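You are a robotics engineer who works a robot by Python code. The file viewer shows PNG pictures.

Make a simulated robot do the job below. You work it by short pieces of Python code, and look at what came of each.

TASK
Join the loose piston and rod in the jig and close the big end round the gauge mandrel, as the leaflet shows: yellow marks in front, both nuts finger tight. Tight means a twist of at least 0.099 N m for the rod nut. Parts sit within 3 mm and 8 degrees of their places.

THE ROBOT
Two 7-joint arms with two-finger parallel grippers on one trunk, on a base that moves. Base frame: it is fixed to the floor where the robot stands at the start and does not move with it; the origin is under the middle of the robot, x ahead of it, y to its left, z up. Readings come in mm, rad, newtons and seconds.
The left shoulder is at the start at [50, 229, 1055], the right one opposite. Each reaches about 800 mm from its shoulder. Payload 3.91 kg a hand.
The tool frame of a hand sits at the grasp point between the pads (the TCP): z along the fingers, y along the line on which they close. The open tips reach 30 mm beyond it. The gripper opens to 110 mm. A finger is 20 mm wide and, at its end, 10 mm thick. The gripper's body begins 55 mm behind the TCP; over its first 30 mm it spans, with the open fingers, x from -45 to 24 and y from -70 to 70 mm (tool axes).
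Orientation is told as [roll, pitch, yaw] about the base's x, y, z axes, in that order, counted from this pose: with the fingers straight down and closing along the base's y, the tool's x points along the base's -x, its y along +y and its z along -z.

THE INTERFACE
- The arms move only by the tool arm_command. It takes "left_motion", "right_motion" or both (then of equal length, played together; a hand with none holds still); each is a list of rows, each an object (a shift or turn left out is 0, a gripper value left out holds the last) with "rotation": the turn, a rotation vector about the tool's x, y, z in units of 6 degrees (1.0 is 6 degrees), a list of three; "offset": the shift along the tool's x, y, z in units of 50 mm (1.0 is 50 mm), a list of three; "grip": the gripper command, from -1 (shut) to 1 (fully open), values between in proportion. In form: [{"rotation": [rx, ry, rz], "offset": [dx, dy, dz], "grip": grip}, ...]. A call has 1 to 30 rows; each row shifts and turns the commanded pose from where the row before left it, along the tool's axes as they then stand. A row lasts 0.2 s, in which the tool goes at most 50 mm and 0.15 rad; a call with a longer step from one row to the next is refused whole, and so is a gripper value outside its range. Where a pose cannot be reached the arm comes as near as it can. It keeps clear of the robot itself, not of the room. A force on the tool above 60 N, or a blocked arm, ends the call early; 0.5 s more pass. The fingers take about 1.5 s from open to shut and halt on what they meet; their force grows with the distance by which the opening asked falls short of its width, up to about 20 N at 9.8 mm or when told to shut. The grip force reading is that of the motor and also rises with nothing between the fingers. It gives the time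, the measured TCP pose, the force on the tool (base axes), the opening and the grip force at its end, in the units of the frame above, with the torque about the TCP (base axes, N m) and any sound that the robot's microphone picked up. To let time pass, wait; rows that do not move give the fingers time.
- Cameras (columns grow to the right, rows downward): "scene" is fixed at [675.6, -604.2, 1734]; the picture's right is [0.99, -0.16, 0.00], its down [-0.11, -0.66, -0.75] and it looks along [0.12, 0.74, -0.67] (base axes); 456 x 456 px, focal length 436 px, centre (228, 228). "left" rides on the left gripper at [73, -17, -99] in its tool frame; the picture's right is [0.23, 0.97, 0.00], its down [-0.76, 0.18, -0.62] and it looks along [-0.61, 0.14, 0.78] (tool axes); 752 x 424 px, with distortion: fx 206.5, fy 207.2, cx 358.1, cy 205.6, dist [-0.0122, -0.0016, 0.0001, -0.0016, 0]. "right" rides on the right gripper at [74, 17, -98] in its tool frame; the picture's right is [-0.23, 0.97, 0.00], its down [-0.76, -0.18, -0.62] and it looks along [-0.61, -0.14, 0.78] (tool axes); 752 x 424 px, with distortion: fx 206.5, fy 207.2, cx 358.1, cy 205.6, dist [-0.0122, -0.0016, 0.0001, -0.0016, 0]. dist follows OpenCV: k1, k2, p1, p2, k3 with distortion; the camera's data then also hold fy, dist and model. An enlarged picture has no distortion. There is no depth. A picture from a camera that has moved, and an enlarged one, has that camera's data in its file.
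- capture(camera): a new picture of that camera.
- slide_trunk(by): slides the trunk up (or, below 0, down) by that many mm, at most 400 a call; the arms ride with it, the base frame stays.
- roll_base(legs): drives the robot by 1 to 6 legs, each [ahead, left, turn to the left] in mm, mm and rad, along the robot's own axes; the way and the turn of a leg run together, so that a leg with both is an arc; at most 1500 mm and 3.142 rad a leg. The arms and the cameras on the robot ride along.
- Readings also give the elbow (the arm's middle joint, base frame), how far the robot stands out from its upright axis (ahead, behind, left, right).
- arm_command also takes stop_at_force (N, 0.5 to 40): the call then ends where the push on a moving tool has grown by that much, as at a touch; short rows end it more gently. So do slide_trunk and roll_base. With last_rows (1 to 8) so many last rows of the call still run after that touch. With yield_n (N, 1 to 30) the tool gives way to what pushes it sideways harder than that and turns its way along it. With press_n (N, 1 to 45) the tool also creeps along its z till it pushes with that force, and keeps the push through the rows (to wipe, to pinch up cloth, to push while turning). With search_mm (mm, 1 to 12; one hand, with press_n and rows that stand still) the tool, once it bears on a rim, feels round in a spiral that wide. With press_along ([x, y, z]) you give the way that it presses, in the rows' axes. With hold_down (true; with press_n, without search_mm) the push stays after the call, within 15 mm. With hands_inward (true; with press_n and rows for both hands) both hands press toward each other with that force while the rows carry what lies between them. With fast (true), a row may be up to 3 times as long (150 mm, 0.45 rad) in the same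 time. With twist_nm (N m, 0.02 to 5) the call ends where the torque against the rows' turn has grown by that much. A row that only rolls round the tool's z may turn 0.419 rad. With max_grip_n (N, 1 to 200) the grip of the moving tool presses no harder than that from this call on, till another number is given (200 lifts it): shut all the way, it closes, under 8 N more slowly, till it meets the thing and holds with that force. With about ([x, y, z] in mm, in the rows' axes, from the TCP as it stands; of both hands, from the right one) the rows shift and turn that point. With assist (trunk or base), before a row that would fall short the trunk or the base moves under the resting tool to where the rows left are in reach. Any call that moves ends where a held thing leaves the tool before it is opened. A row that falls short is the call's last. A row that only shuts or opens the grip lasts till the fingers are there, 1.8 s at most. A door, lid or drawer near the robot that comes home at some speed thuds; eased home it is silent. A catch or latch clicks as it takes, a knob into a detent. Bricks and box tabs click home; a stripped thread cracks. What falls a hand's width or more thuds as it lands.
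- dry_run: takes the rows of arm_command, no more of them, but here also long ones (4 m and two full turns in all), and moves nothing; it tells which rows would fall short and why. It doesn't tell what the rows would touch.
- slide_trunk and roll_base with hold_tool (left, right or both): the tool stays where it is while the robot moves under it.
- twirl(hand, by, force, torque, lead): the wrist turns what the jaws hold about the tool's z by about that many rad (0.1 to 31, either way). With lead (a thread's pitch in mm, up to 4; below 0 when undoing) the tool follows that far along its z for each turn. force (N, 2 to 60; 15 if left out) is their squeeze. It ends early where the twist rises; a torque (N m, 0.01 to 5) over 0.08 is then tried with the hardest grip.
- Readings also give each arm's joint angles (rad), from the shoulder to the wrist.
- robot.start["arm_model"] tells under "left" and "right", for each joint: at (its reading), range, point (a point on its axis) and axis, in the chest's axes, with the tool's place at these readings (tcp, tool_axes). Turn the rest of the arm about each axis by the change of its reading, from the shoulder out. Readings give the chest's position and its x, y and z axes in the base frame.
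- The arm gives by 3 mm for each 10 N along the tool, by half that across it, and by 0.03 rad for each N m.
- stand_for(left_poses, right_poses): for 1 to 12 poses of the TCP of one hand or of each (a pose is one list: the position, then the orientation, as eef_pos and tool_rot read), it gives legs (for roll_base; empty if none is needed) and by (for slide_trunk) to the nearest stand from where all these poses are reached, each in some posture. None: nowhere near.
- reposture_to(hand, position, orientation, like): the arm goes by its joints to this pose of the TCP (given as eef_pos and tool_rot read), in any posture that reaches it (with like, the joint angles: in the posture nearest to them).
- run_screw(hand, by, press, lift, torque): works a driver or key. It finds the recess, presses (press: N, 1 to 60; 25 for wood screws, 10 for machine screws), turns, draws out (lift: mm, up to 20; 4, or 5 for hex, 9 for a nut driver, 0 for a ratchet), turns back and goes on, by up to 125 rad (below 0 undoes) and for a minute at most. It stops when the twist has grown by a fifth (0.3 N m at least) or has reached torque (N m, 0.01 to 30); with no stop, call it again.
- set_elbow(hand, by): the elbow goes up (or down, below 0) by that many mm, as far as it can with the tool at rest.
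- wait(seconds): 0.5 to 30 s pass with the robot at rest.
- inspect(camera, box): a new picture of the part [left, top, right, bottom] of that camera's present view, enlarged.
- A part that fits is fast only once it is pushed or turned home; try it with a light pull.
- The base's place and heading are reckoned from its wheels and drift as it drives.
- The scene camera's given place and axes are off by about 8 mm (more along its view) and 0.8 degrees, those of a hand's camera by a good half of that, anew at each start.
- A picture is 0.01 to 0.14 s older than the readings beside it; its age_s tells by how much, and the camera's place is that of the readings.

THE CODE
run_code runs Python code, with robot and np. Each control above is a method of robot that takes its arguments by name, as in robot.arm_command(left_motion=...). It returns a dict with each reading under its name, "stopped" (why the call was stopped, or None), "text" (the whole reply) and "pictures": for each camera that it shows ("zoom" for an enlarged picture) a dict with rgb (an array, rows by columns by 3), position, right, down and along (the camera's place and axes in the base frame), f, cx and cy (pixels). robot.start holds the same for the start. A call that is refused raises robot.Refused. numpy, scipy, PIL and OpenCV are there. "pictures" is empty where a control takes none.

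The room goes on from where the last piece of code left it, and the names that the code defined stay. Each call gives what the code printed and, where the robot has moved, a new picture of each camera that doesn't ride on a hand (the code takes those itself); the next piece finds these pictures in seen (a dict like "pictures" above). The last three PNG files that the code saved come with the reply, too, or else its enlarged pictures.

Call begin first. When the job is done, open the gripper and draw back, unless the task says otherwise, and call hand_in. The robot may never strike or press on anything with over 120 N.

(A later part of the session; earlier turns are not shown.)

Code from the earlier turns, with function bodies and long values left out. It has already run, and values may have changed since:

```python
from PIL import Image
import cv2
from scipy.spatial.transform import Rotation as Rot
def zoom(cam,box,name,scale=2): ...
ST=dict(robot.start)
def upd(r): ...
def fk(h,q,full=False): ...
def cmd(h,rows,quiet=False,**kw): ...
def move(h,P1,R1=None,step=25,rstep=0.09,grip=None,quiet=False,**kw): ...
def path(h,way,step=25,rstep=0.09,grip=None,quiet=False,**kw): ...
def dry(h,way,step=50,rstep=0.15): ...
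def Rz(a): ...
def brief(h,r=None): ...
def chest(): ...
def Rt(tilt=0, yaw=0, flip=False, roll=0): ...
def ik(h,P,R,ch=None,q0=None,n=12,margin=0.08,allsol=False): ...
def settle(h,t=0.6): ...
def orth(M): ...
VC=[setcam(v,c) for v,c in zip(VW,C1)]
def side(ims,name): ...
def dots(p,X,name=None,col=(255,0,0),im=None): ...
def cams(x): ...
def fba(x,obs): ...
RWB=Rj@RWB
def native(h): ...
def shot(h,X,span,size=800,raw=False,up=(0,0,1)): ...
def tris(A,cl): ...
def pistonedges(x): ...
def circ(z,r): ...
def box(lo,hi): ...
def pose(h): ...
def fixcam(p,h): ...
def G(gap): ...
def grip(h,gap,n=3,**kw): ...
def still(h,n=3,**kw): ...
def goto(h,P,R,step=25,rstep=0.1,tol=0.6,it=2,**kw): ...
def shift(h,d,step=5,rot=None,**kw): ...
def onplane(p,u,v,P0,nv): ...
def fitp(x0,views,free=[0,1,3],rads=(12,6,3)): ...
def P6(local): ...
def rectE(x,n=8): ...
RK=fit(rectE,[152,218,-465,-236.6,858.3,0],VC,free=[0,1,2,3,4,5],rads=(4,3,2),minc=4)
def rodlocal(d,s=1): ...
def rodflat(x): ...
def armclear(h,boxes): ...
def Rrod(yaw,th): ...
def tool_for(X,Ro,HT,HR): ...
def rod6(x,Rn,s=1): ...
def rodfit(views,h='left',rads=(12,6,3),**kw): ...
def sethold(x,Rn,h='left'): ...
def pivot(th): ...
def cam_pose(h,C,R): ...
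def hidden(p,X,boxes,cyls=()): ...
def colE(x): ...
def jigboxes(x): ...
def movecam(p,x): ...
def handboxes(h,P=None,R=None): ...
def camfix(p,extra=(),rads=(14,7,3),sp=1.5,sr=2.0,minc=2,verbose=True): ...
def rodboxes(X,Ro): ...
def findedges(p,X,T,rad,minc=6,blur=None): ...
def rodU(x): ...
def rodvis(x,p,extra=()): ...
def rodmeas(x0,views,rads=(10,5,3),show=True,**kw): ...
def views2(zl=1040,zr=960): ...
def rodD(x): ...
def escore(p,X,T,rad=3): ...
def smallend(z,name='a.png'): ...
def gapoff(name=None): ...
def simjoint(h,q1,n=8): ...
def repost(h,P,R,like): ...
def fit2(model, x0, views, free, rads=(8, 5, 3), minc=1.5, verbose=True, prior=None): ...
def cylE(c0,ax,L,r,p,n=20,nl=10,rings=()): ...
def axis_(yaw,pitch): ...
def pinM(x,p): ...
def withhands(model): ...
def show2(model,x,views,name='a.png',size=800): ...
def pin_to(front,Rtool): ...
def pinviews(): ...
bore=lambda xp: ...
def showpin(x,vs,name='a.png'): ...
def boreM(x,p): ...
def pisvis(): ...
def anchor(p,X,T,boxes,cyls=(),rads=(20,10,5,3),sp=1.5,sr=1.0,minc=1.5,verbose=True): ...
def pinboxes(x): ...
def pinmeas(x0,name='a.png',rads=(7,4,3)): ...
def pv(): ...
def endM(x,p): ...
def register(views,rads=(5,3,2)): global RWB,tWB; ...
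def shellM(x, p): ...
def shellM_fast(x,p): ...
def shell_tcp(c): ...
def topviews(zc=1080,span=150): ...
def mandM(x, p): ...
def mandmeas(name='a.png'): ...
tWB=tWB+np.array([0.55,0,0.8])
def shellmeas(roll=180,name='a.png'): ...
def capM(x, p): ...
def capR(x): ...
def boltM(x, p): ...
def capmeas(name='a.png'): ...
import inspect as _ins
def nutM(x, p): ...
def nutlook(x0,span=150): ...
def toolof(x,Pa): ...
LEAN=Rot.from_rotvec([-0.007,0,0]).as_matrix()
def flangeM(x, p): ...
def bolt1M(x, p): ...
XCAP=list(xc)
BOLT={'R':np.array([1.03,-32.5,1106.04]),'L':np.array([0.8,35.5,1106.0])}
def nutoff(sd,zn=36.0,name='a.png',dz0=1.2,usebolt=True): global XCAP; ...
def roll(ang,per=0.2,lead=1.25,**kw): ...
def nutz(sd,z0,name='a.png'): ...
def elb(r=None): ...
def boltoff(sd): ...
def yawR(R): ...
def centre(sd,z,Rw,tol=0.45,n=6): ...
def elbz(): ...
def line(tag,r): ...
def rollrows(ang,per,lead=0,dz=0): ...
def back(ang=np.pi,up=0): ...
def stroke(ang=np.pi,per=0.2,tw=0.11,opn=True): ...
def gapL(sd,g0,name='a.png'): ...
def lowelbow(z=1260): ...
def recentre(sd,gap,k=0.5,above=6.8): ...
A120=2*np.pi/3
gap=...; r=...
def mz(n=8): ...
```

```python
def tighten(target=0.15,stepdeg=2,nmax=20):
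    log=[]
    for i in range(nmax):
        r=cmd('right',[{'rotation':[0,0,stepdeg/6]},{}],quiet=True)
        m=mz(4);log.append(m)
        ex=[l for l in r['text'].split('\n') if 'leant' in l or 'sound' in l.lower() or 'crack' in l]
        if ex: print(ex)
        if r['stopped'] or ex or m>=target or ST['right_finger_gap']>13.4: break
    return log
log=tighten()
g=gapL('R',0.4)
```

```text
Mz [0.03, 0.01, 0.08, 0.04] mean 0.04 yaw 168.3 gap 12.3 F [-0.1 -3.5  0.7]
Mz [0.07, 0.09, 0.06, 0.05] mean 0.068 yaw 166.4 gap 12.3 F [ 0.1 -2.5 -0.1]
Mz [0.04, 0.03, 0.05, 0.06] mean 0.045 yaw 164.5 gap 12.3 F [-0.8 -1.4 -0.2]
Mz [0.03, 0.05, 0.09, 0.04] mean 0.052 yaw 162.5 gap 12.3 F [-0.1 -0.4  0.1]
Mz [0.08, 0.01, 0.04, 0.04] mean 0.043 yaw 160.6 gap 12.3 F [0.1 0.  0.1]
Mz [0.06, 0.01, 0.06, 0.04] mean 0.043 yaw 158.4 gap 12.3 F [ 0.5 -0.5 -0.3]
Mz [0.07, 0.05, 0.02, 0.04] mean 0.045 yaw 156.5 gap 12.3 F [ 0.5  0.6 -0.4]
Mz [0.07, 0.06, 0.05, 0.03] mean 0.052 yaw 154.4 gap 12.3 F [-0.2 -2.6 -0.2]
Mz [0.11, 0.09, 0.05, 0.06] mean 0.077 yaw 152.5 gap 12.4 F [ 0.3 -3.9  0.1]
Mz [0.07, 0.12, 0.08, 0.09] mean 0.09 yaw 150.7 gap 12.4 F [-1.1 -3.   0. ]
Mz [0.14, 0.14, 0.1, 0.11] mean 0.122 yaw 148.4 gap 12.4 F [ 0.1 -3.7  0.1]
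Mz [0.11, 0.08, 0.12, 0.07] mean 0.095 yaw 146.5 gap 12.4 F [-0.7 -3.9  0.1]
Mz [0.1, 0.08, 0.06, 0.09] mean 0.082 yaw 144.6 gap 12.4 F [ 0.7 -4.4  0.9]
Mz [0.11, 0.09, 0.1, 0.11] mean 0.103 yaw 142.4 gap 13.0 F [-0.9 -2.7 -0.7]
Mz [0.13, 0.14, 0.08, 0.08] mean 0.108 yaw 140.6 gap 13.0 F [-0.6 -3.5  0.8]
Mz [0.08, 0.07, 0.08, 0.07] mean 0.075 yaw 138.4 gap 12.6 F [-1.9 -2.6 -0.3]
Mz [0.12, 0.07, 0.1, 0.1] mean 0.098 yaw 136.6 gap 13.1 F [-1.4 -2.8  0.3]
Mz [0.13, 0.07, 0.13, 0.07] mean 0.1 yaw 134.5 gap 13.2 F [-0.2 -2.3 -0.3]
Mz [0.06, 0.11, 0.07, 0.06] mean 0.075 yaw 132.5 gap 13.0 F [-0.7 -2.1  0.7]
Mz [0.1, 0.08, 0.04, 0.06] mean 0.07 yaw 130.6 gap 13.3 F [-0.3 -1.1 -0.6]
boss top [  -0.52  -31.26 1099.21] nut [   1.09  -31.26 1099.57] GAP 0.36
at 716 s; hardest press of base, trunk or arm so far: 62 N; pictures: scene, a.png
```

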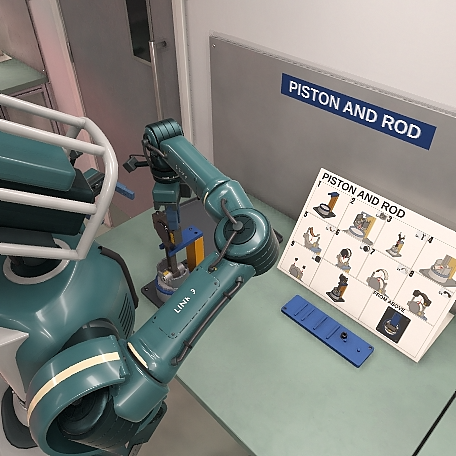

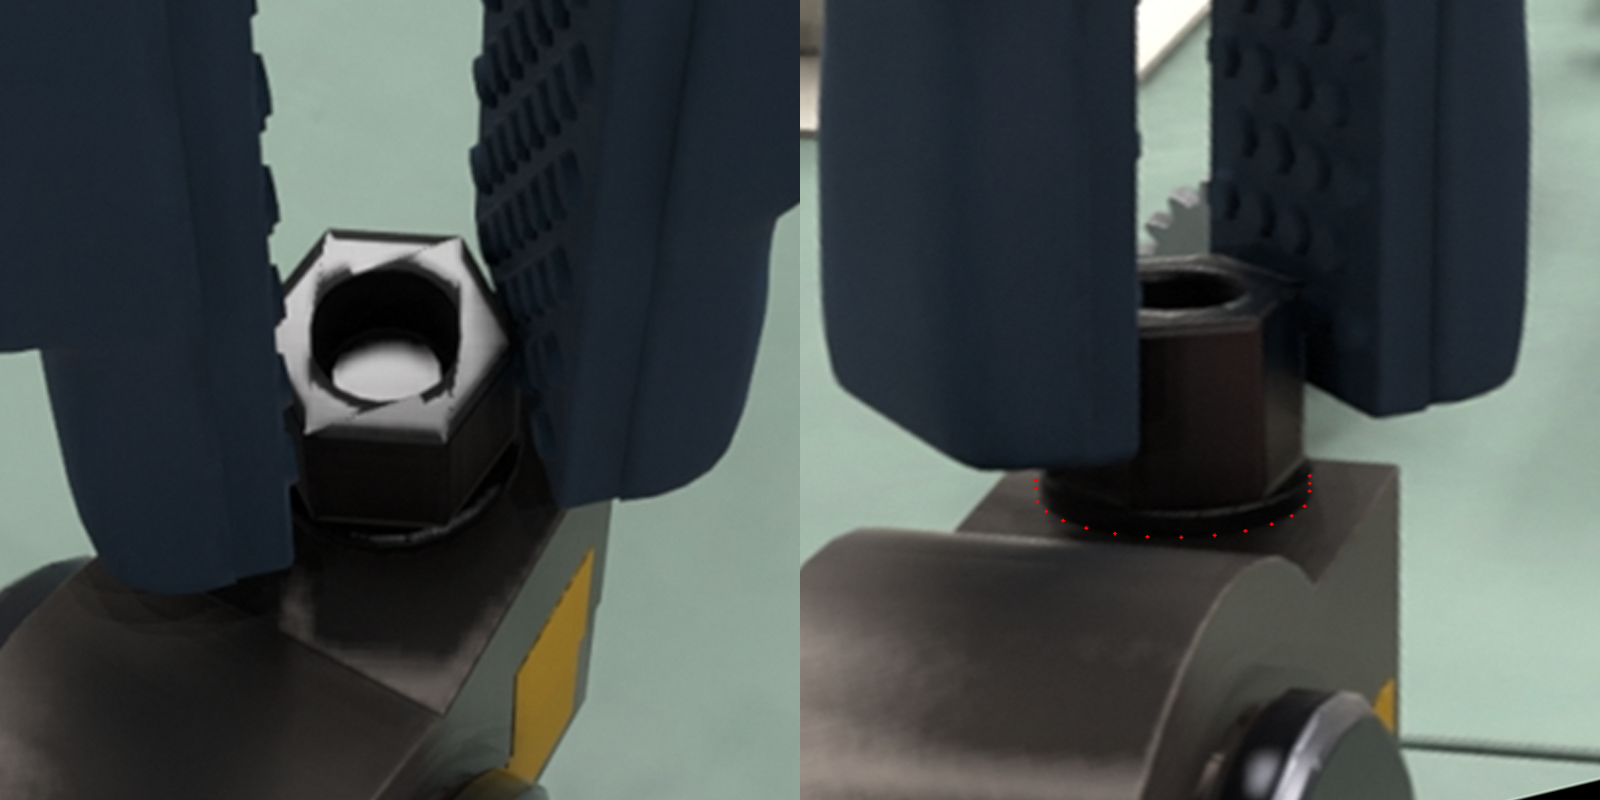

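```python
r=grip('right',24,n=2);settle('right',0.6)
def capfit():
    a=shot('right',[0.5,0,1085],120,1000);b=shot('left',[0.5,0,1090],110,1000)
    xb=fit2(withhands(capM),XCAP,[b],[0,2,3,4],rads=(16,8,4))
    xa=fit2(withhands(capM),XCAP,[a],[0,1,2,3],rads=(18,8,4))
    return xa,xb,a,b
xa,xb,a,b=capfit()
X,T,v=withhands(capM)(xa,a);X2,T2,v2=withhands(capM)(xb,b)
side([cv2.resize(dots(a,X[v]),(800,800)),cv2.resize(dots(b,X2[v2]),(800,800))],'b.png')
def nutyaw(sd,xa,yaw0,name='a.png'):
    sg=-1 if sd=='R' else 1
    Rc=Rz(np.radians(xa[3]))@Rot.from_euler('y',-xa[4],degrees=True).as_matrix()@Rot.from_euler('x',xa[5],degrees=True).as_matrix()
    Bt=xa[:3]+Rc@np.array([0.4,sg*34.05,25.6+12.2])
    q=shot('right',Bt-[0,0,6],36,800);best=None
    for y0 in yaw0:
        x=fit2(withhands(nutM),list(Bt)+[y0,12.0,10.8,7.6,0,0],[q],[0,1,3],rads=(20,10,5),verbose=False)
        X,T,v=withhands(nutM)(x,q);ok,uv,nn=findedges(q,X,T,2,1.5);sc=(ok&v).sum()
        if best is None or sc>best[0]: best=(sc,x)
    x=best[1];print('nut top',x[:3].round(2),'flat normal',round((x[3]+30)%60-30,1),'n',best[0])
    X,T,v=withhands(nutM)(x,q);b1=shot('left',Bt-[0,0,6],36,800)
    side([dots(q,X[v]),b1],name);return x
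xn=nutyaw('R',xa,[0,15,30,45])
```

```text
right P [   1.    -32.08 1134.49] z [0.005, -0.009, -1.0] y [0.762, 0.648, -0.002] F [ 0.2 -0.3  0. ] M [-0.02, -0.011, 0.01] gap 24.3 gf 0.1 t 717.0 
   | hardest press of base, trunk or arm so far: 62 N / stops so far: 1
fit [0.52, 2.45, 1073.13, -1.72, 0.03, -0.75, 22.05, 42.1, 25.6, 25.5, 32.7, 4.3, 34.05] n 95 med 0.96
fit [0.16, 1.72, 1071.62, -1.99, 0.1, -0.75, 22.05, 42.1, 25.6, 25.5, 32.7, 4.3, 34.05] n 87 med 0.89
nut top [  -0.51  -32.4  1109.86] flat normal -6.4 n 32
at 718 s; hardest press of base, trunk or arm so far: 62 N; pictures: scene, b.png, a.png
```

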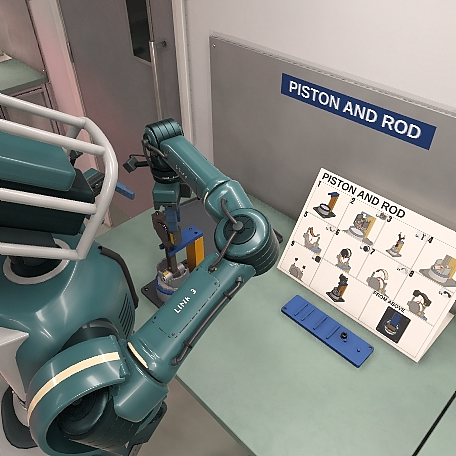

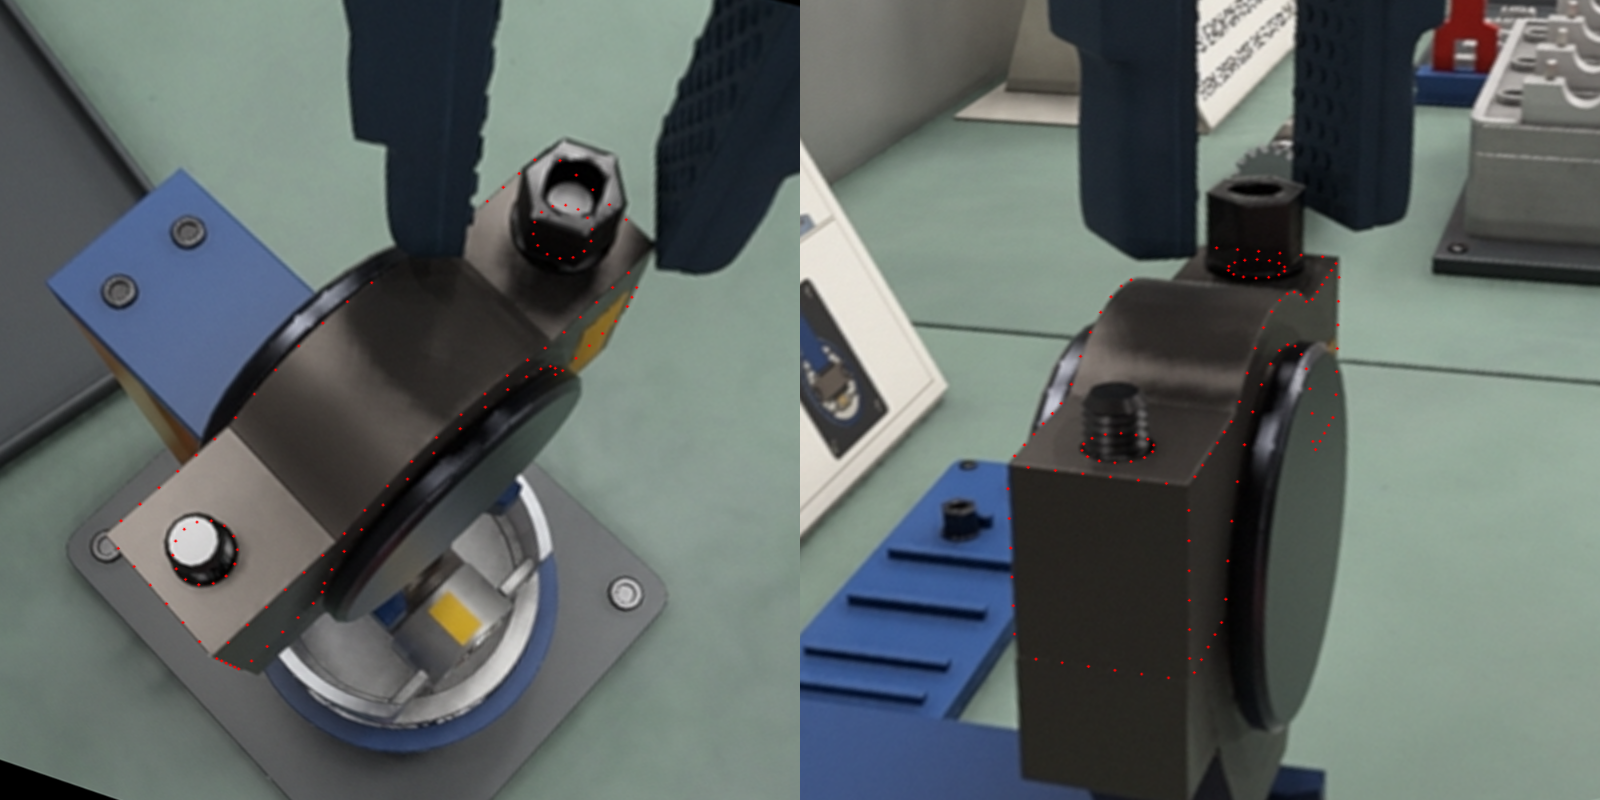

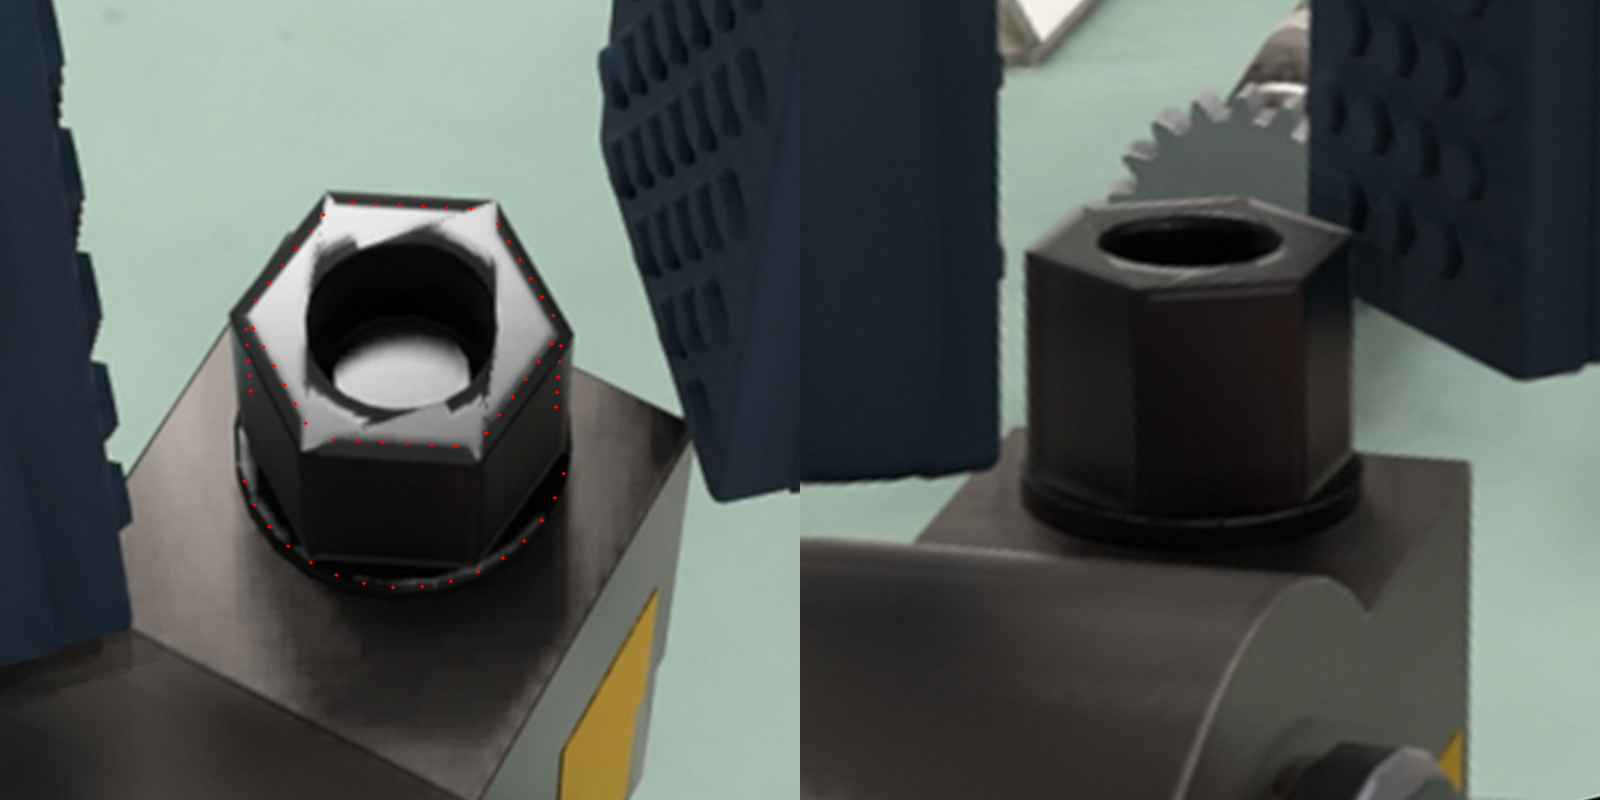

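```python
XCAP=list(xa);XCAP[0:3]=[0.3,2.0,1072.4]
P,R=pose('right')
r=path('right',[(P+[0,0,15],R)],step=3,stop_at_force=5)
r=path('right',[(P+[0,0,42],R)],step=10,grip=G(28));elb(r)
RN1=Rt(0,55.2,True)
way=[([60,-150,1175],Rt(0,125,True)),([170,-330,1060],Rt(0,95,True)),([192.4,-396,960],Rt(0,60,True))]
dry('right',way)
r=path('right',way,step=22,rstep=0.08);elb(r)
r=goto('right',[192.6,-395.8,907],RN1,step=10);elb(r)
def nutlook1(x0):
    p=shot('right',[187,-405,860],170,1000);X,T=rectE(RK,24)
    pa=anchor(p,X,T,handboxes('right'))
    q=shot('right',np.array(x0[:3])-[0,0,5],45,900);qa=movecam(q,pa['dx'])
    x=fit2(withhands(nutM),x0,[qa],[0,1,3,5],rads=(25,12,6))
    P,R=pose('right');Pa=P+pa['dx'][:3]
    print('TCP actual',Pa.round(2),'nut-TCP',(x[:3]-Pa).round(2),'tool',(R.T@(x[:3]-Pa)).round(2))
    Xn,Tn,v=nutM(x,qa)
    side([dots(qa,Xn[v])],'a.png');side([dots(pa,X[pa['used']])],'b.png')
    return x,Pa
xx,Pa=nutlook1([192.44,-396.76,871.5,-34.8,11.96,10.8,7.6,0,0])
```

```text
right P [   0.64  -32.14 1150.  ] z [0.005, -0.009, -1.0] y [0.761, 0.648, -0.002] F [ 0.2  0.5 -0.2] M [-0.034, -0.013, -0.03] gap 24.3 gf 0.0 t 719.0 
   | hardest press of base, trunk or arm so far: 62 N / stops so far: 1
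right P [   1.38  -30.91 1176.29] z [0.004, -0.01, -1.0] y [0.76, 0.649, -0.003] F [-0.1 -0.3 -0.1] M [0.022, -0.003, 0.01] gap 28.3 gf 0.0 t 720.1 
   | hardest press of base, trunk or arm so far: 62 N / stops so far: 1
elbow [ -79. -311. 1304.] j [2.075, -0.206, -1.374, 1.354, -1.108, 1.756, -0.922] ["right joints allow a turn about the tool's z of: [3.84, -2.094]"]
every row is in reach
right P [ 189.91 -397.83  959.62] z [-0.0, -0.001, -1.0] y [0.862, -0.507, 0.0] F [ 0.4  0.3 -0.4] M [0.005, -0.028, 0.02] gap 28.3 gf 0.0 t 725.8 
   | hardest press of base, trunk or arm so far: 62 N / stops so far: 1
elbow [ -95. -485. 1171.] j [1.628, 0.36, -1.714, 1.038, -1.463, 1.494, -0.665] ["right joints allow a turn about the tool's z of: [3.665, -2.269]"]
right P [ 193.26 -396.11  907.63] z [0.003, 0.005, -1.0] y [0.82, -0.572, -0.0] F [ 0.   0.  -0.2] M [0.006, 0.008, -0.03] gap 28.3 gf 0.1 t 729.9 
   | hardest press of base, trunk or arm so far: 62 N / stops so far: 1
elbow [ -93. -478. 1148.] j [1.545, 0.337, -1.747, 0.997, -1.487, 1.398, -0.604] ["right joints allow a turn about the tool's z of: [3.665, -2.269]"]
anchor right [-0.65, -0.9, 0.26, 0.1, 0.03, 0.4] n 28 med mm 0.03
fit [192.33, -396.93, 871.5, -34.01, 11.96, 10.74, 7.6, 0.0, 0.0] n 59 med 1.16
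TCP actual [ 192.61 -397.01  907.89] nut-TCP [ -0.28   0.09 -36.39] tool [-0.3  -0.28 36.39]
at 730 s; hardest press of base, trunk or arm so far: 62 N; pictures: scene, a.png, b.png
```

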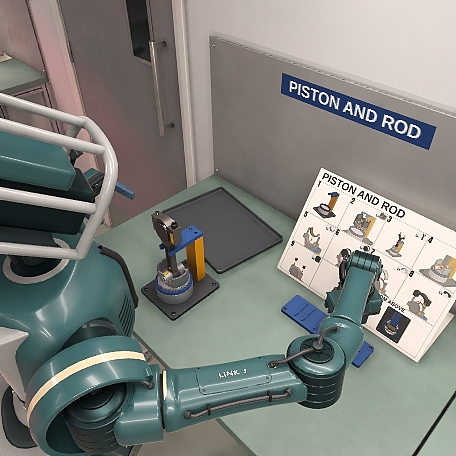

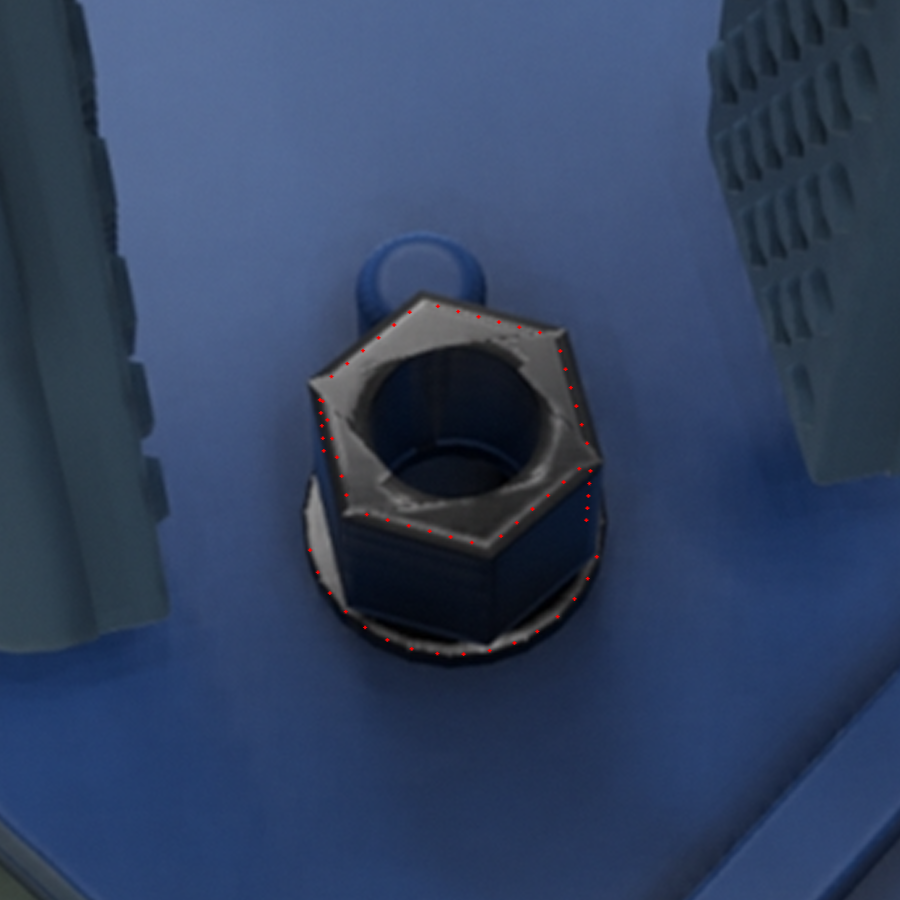

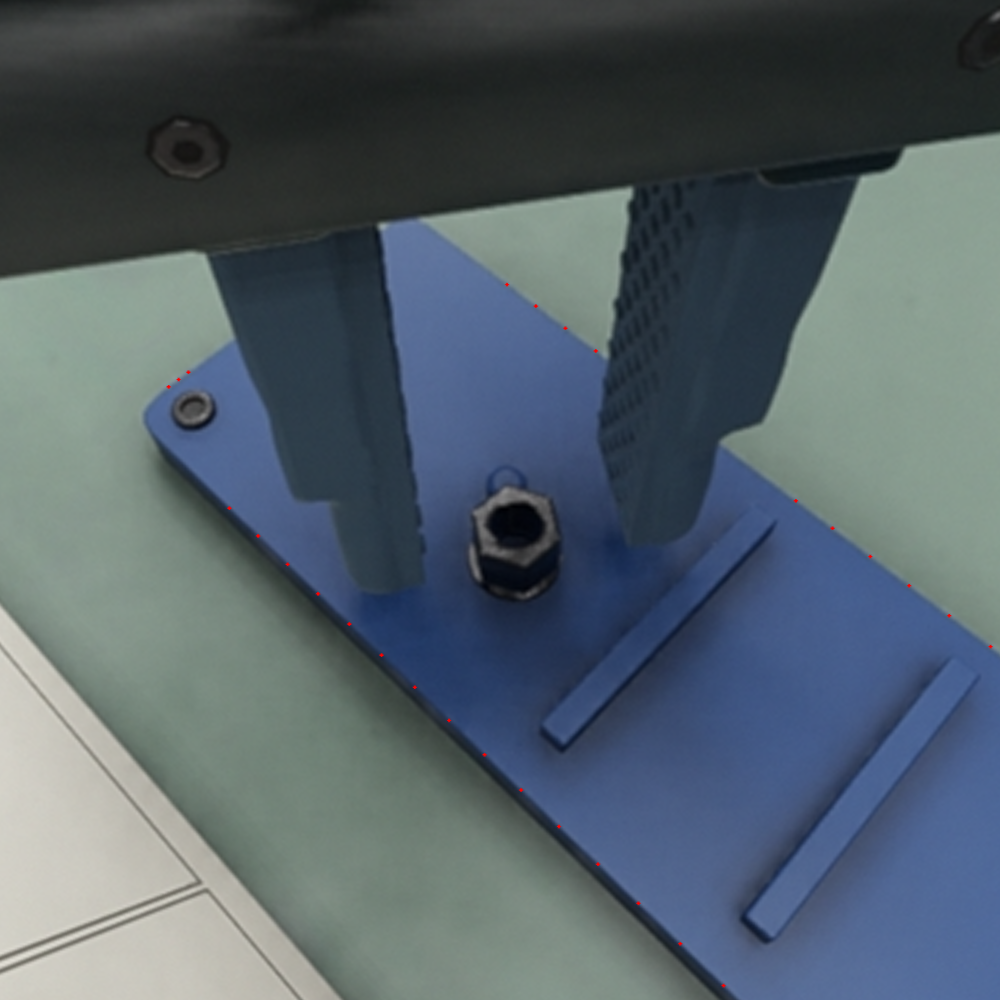

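```python
RN1=Rt(0,55.9,True)
P,R=pose('right')
r=move('right',P+xx[:3]+[0,0,24.0]-Pa,RN1,step=2,stop_at_force=4);settle('right',0.5)
xx,Pa=nutlook1(list(xx))
for it in range(8):
    P,R=pose('right');d=xx[:3]+[0,0,24.0]-Pa;t=toolof(xx,Pa)
    if abs(t[0])<0.35 and abs(t[1])<0.7 and 23.3<t[2]<24.6: break
    move('right',P+0.55*d,RN1,step=1,quiet=True);settle('right',0.5)
    xx,Pa=nutlook1(list(xx))
t=toolof(xx,Pa);print(t)
if abs(t[0])<0.35 and abs(t[1])<0.7:
    grip('right',17,n=1);grip('right',None,n=3);settle('right',0.5);brief('right')
    xx,Pa=nutlook1(list(xx))
```

```text
right P [ 192.52 -394.56  894.46] z [0.003, -0.007, -1.0] y [0.826, -0.564, 0.006] F [-0.2  0.  -0.2] M [0.001, 0.036, -0.02] gap 28.3 gf 0.1 t 731.7 
   | hardest press of base, trunk or arm so far: 62 N / stops so far: 1
anchor right [-0.26, -1.65, 0.52, -0.01, 0.02, 0.18] n 21 med mm 0.03
fit [191.98, -396.91, 871.5, -33.24, 11.96, 11.22, 7.6, 0.0, 0.0] n 62 med 1.68
TCP actual [ 192.18 -396.16  894.99] nut-TCP [ -0.19  -0.75 -23.49] tool [-0.63  0.11 23.49]
anchor right [-0.44, -1.6, 0.18, -0.02, 0.01, 0.08] n 21 med mm 0.03
fit [192.0, -396.86, 871.5, -33.41, 11.96, 11.23, 7.6, 0.0, 0.0] n 62 med 1.69
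TCP actual [ 192.44 -396.37  895.03] nut-TCP [ -0.44  -0.48 -23.53] tool [-0.58 -0.06 23.53]
anchor right [-0.73, -1.77, 0.22, -0.01, 0.02, 0.17] n 22 med mm 0.03
fit [191.98, -396.94, 871.5, -33.24, 11.96, 11.26, 7.6, 0.0, 0.0] n 61 med 1.63
TCP actual [ 192.04 -396.89  896.23] nut-TCP [ -0.06  -0.05 -24.73] tool [-0.    0.05 24.73]
anchor right [-0.18, -0.95, -0.12, 0.04, -0.02, 0.33] n 23 med mm 0.03
fit [191.96, -396.83, 871.5, -33.67, 11.96, 11.27, 7.6, 0.0, 0.0] n 61 med 1.58
TCP actual [ 192.26 -397.06  894.92] nut-TCP [ -0.3    0.22 -23.42] tool [-0.12 -0.37 23.42]
[-0.12 -0.37 23.42]
right P [ 192.48 -395.82  895.04] z [0.004, 0.004, -1.0] y [0.831, -0.557, 0.001] F [ 0.2 -0.8  0.8] M [0.003, -0.014, 0.03] gap 17.2 gf 0.1 t 735.7 
   | hardest press of base, trunk or arm so far: 62 N / stops so far: 1
right P [ 192.44 -395.8   895.04] z [0.004, 0.004, -1.0] y [0.831, -0.557, 0.001] F [-0.3  0.8  0.4] M [0.05, 0.002, 0.0] gap 12.4 gf 19.9 t 736.9 
   | hardest press of base, trunk or arm so far: 62 N / stops so far: 1
right P [ 192.44 -395.8   895.04] z [0.004, 0.004, -1.0] y [0.831, -0.557, 0.001] F [ 0.4 -0.4 -0.4] M [-0.005, 0.028, -0.02] gap 12.4 gf 19.8 t 737.4 
anchor right [-0.21, -0.8, 0.28, -0.01, 0.01, 0.28] n 23 med mm 0.03
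fit [192.24, -397.06, 871.5, -33.49, 11.96, 11.44, 7.6, 0.0, 0.0] n 32 med 0.69
TCP actual [ 192.23 -396.6   895.32] nut-TCP [  0.01  -0.46 -23.82] tool [-0.51  0.24 23.82]
at 737 s; hardest press of base, trunk or arm so far: 62 N; pictures: scene, a.png, b.png
```

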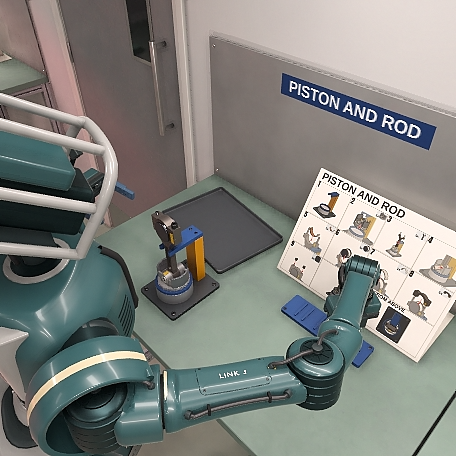

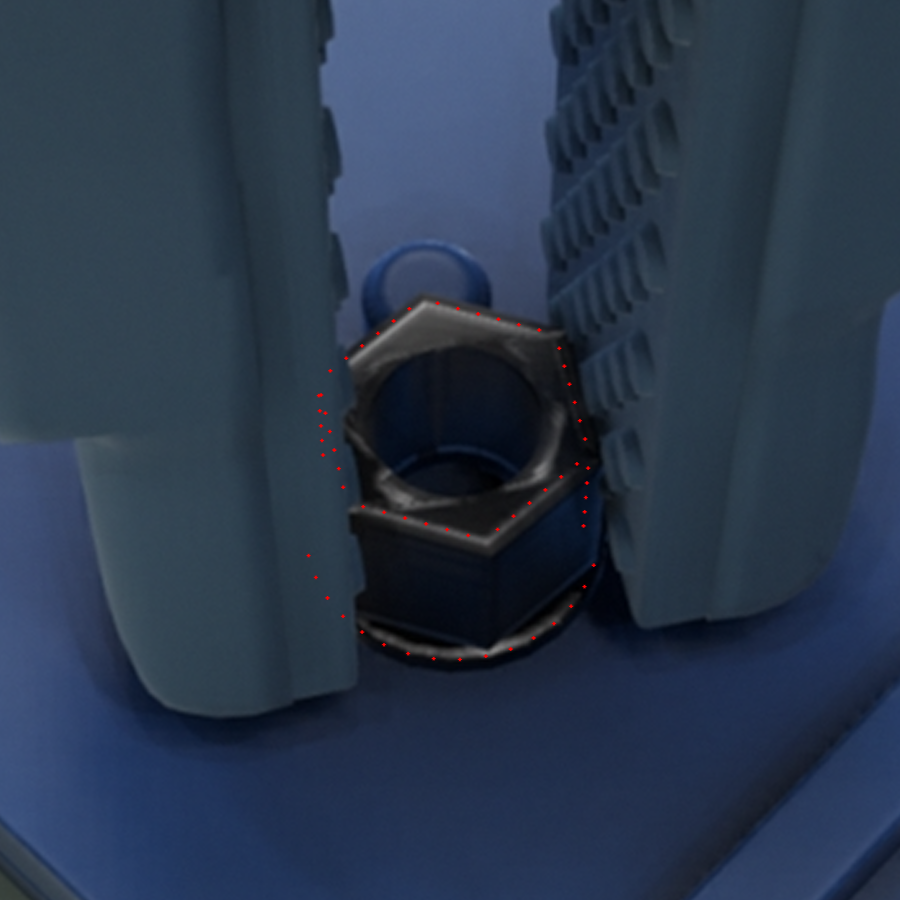

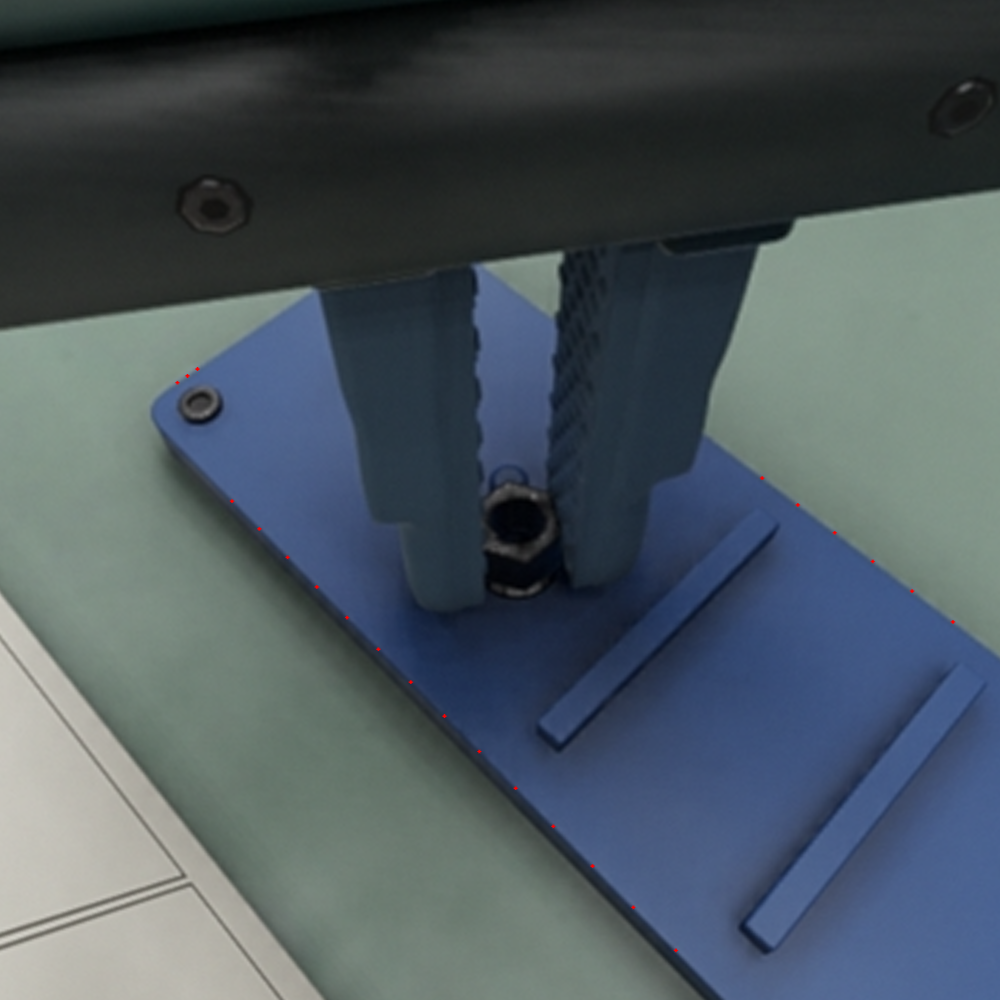

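```python
def elbc():
    cp,cR=chest();e=cR.T@(RWB@np.array(ST['right_elbow'])+tWB-cp);return e
print('elbow in chest',elbc())
P,R=pose('right')
r=path('right',[(P+[0,0,20],R)],step=4,quiet=True)
r=path('right',[(P+[0,0,70],R)],step=15,quiet=True)
RJ=LEAN@Rt(0,180,True)
way=[([170,-330,1060],Rt(0,100,True)),([60,-150,1175],Rt(0,150,True)),([0.5,-32,1175],RJ)]
dry('right',way+[([1.5,36,1175],RJ),([1.5,36,1135],RJ)])
r=path('right',way,step=22,rstep=0.08);elb(r);print('elbow in chest',elbc())
r=path('right',[([1.5,36,1172],RJ)],step=10,stop_at_force=8);elb(r);print('elbow in chest',elbc())
if not r['stopped']:
    r=goto('right',[1.5,36,1150],RJ,step=6,it=1);elb(r);print('elbow in chest',elbc())
BOLT['L']=np.array([1.8,35.8,1106.4])
d=nutoff('L',zn=36.0)
```

```text
elbow in chest [ 349.75 -311.32  -21.5 ]
right hand would fall short: row 18 (row 18: the arm would meet the robot's body; short by 15.0 mm and 0.0 rad; the last pose is in reach with the trunk moved by 50.0 mm; with assist the robot looks for a place from which the rows are in reach)
right P [   3.89  -31.82 1175.54] z [0.0, -0.009, -1.0] y [0.004, 1.0, -0.009] F [ 0.7 -0.5 -0.1] M [0.037, 0.035, 0.0] gap 12.4 gf 20.2 t 746.1 
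   | hardest press of base, trunk or arm so far: 62 N / stops so far: 1
elbow [ -83. -312. 1314.] j [2.101, -0.199, -1.412, 1.347, -1.073, 1.726, -1.808] ["right joints allow a turn about the tool's z of: [3.665, -1.222]"]
elbow in chest [ 308.27 -147.89  156.33]
right P [   0.27   23.87 1171.98] z [-0.0, -0.009, -1.0] y [-0.003, 1.0, -0.009] F [0.3 0.4 0.2] M [-0.02, -0.011, 0.0] gap 12.4 gf 19.5 t 748.7 
   | right hand out of reach, approached as far as the arm can: row 7 (row 7: the arm would meet the robot's body; short by 9.0 mm and 0.0 rad) / hardest press of base, trunk or arm so far: 62 N / stops so far: 1
elbow [ -86. -256. 1309.] j [2.124, -0.379, -1.401, 1.162, -1.08, 1.73, -1.817] ["right joints allow a turn about the tool's z of: [0.0, -1.222]"]
elbow in chest [289.27 -95.11 151.7 ]
FAR [ -2.49 -12.07  20.78]
right P [  -0.99   23.93 1170.78] z [0.0, -0.008, -1.0] y [-0.003, 1.0, -0.008] F [ 0.5  0.4 -0.3] M [0.017, 0.025, -0.01] gap 12.4 gf 20.4 t 749.7 
   | right hand out of reach, approached as far as the arm can: row 1 (row 1: the arm would meet the robot's body; short by 4.0 mm and 0.0 rad) / hardest press of base, trunk or arm so far: 62 N / stops so far: 1
elbow [ -86. -258. 1310.] j [2.122, -0.38, -1.401, 1.168, -1.082, 1.726, -1.813] ["right joints allow a turn about the tool's z of: [0.0, -1.222]"]
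elbow in chest [289.48 -96.42 152.4 ]
bolt-nut [  2.45  12.12 -30.52] | right cam [  2.29  12.16 -30.06] | left: bolt [   1.45   35.8  1105.46] nut [  -0.98   23.62 1135.98] n 0
at 750 s; hardest press of base, trunk or arm so far: 62 N; pictures: scene, a.png
```

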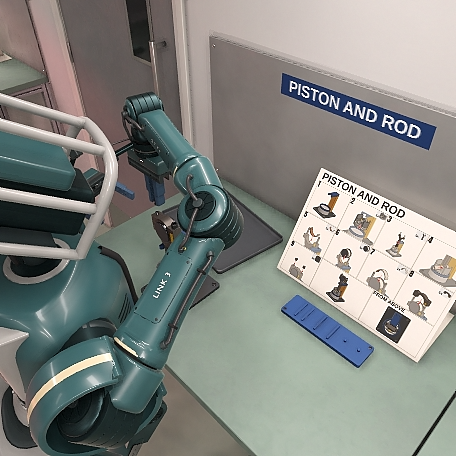

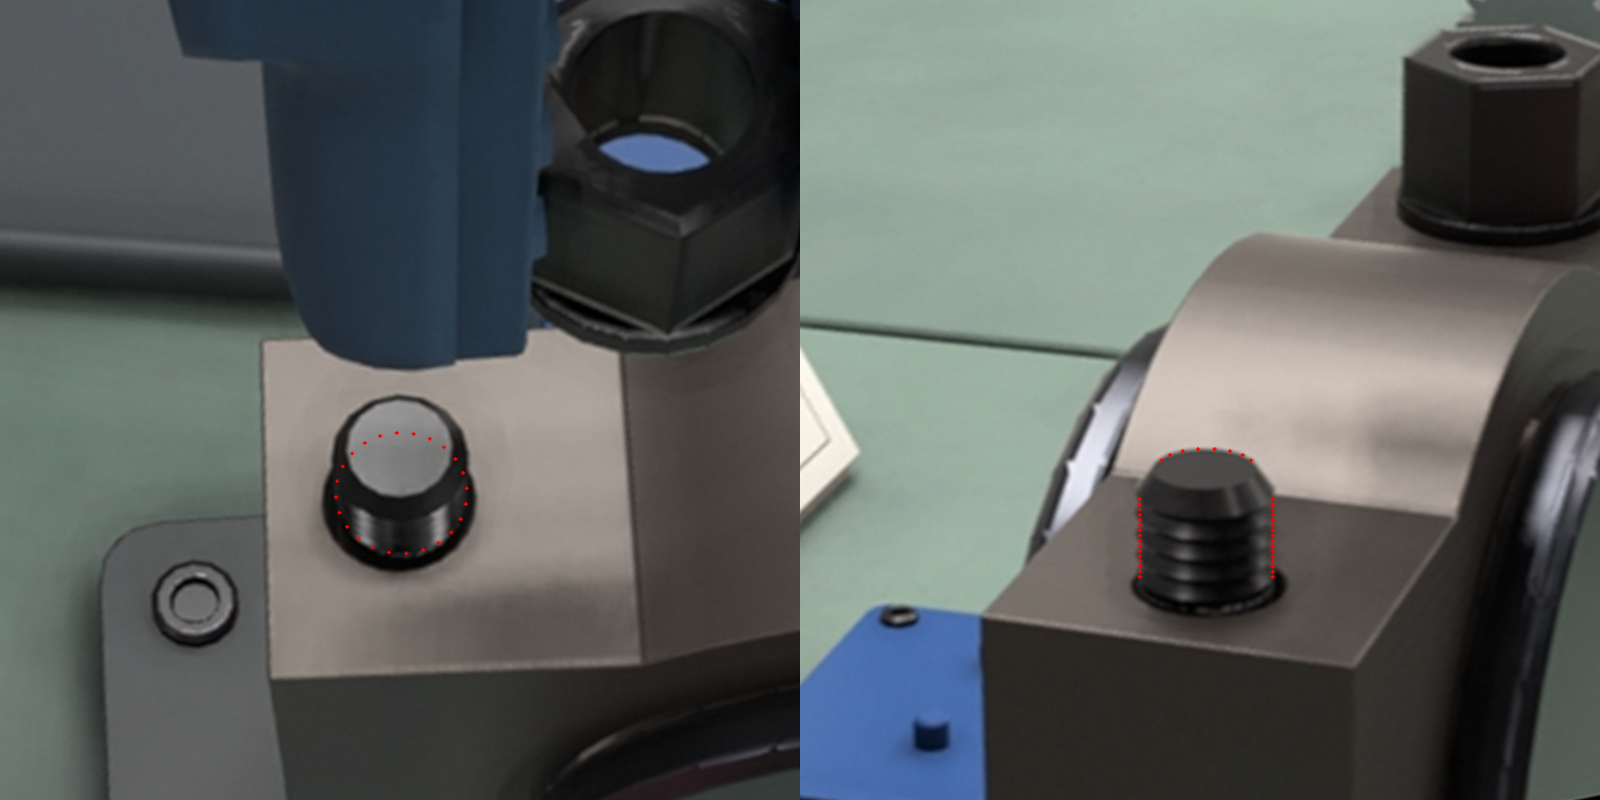

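```python
cp,cR=chest();hd=np.degrees(np.arctan2(cR[1,0],cR[0,0]));print(cp,hd)
PL,RL=pose('left')
for dh in (0,20,28,36):
  for dz in (0,):
    ch=(cp+[0,0,dz],Rz(np.radians(dh))@cR)
    print('turn',dh,'dz',dz)
    for v in (-32,36):
        for yaw in (180,60):
            e,dq,q=ik('right',[1,v,1138],Rt(0,yaw,True),ch=ch,n=1,margin=0.02);_,_,pts=fk('right',q,True)
            print('   v',v,'yaw',yaw,round(e,1),q.round(2),'elbow',pts[3].round(0))
    e,dq,q=ik('left',PL,RL,ch=ch,n=1,margin=0.0);print('   left',round(e,1),q.round(2),fk('left',q,True)[2][3].round(0))
print(ST['stands out'] if 'stands out' in ST else [k for k in ST])
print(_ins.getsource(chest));print(RWB,tWB)
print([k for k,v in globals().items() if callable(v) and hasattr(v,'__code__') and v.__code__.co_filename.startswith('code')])
```

```text
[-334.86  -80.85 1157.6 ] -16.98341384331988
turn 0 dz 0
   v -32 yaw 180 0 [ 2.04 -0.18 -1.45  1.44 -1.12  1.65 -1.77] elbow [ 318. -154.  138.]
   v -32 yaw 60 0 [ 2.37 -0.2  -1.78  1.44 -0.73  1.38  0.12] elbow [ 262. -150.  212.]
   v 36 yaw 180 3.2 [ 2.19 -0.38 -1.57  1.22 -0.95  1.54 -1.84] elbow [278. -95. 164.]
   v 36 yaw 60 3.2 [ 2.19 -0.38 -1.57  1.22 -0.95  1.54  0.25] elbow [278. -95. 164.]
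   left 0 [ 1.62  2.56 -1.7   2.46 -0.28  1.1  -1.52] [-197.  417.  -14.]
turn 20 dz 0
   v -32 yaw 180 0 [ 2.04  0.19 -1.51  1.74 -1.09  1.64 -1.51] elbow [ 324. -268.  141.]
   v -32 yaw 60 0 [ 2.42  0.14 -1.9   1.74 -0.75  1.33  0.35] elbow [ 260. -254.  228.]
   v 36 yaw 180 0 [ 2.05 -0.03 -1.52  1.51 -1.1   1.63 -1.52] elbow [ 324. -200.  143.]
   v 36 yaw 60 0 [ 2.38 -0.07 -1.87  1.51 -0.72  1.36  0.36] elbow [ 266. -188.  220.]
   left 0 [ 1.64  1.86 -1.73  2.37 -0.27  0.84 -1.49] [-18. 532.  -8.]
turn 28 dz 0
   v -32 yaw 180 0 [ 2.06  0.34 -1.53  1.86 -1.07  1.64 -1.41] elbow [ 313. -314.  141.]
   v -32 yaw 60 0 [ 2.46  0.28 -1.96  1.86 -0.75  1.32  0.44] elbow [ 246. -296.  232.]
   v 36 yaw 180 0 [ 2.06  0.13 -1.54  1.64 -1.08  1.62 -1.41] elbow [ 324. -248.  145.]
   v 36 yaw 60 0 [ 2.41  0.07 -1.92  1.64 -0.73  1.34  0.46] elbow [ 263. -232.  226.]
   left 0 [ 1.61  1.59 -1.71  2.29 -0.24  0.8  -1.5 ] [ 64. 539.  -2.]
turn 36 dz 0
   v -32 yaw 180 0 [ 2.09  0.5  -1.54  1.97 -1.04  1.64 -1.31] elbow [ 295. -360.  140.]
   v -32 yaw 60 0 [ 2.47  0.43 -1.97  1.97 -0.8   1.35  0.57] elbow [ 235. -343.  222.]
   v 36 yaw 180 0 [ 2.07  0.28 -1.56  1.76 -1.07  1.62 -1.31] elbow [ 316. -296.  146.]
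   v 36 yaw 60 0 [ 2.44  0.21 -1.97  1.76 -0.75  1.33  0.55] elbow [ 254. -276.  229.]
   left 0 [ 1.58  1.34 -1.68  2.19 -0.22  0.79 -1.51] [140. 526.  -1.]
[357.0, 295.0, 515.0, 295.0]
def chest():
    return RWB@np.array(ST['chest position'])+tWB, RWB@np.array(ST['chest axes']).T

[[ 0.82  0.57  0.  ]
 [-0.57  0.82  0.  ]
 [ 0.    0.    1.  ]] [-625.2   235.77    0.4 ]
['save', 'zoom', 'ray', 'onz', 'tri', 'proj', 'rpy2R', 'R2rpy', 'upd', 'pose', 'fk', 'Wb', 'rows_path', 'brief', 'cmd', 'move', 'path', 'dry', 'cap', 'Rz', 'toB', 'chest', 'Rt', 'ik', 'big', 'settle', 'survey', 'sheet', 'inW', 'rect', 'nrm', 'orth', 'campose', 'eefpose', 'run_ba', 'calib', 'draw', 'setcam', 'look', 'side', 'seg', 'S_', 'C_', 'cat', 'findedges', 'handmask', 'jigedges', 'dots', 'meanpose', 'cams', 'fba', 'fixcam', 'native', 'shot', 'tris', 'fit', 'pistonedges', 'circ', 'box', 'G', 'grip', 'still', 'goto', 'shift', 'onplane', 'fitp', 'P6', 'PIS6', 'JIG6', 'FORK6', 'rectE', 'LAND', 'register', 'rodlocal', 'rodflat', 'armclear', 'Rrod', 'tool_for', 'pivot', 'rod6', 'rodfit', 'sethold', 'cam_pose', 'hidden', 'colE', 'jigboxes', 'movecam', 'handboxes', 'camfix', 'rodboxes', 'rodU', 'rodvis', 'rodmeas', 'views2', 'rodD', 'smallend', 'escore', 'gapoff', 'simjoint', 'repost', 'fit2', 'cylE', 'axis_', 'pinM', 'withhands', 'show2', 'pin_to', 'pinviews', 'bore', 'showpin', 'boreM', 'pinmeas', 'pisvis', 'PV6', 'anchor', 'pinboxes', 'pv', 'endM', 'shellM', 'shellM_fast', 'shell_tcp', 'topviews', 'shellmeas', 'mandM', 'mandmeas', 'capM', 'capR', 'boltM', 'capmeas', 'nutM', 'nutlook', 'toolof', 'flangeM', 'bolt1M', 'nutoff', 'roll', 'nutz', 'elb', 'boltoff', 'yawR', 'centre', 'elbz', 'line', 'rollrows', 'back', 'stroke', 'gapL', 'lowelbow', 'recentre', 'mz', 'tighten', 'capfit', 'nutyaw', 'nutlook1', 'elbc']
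at 750 s; hardest press of base, trunk or arm so far: 62 N; pictures: none, as the robot has not moved
```

```python
r=path('right',[([0,-5,1180],RJ)],step=10);elb(r)
c=robot.capture(camera='right')['pictures']['right'];c2=robot.capture(camera='left')['pictures']['left']
Image.fromarray(np.vstack([cv2.resize(c['rgb'],None,fx=1.4,fy=1.4),cv2.resize(c2['rgb'],None,fx=1.4,fy=1.4)])).save('a.png')
zoom('scene',[0,180,276,456],'b.png')
print(type(VC),len(VC))
ims=[]
for k,v in (VC.items() if isinstance(VC,dict) else enumerate(VC)):
    ims.append(cv2.resize(v['rgb'],(376,212)) if v['rgb'].shape[1]>v['rgb'].shape[0]*1.3 else None)
ims=[i for i in ims if i is not None][:16];print(len(ims))
while len(ims)%4: ims.append(np.zeros_like(ims[0]))
Image.fromarray(np.vstack([np.hstack(ims[i:i+4]) for i in range(0,len(ims),4)])).save('c.png')
```

```text
right P [   0.73   -3.91 1179.74] z [0.001, -0.008, -1.0] y [-0.004, 1.0, -0.008] F [ 0.3  0.5 -0.3] M [-0.03, 0.009, 0.03] gap 12.4 gf 19.9 t 750.9 
   | hardest press of base, trunk or arm so far: 62 N / stops so far: 1
elbow [ -85. -286. 1312.] j [2.117, -0.29, -1.391, 1.25, -1.077, 1.742, -1.813] ["right joints allow a turn about the tool's z of: [3.491, -1.222]"]
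<class 'list'> 18
16
at 751 s; hardest press of base, trunk or arm so far: 62 N; pictures: scene, a.png, b.png, c.png
```

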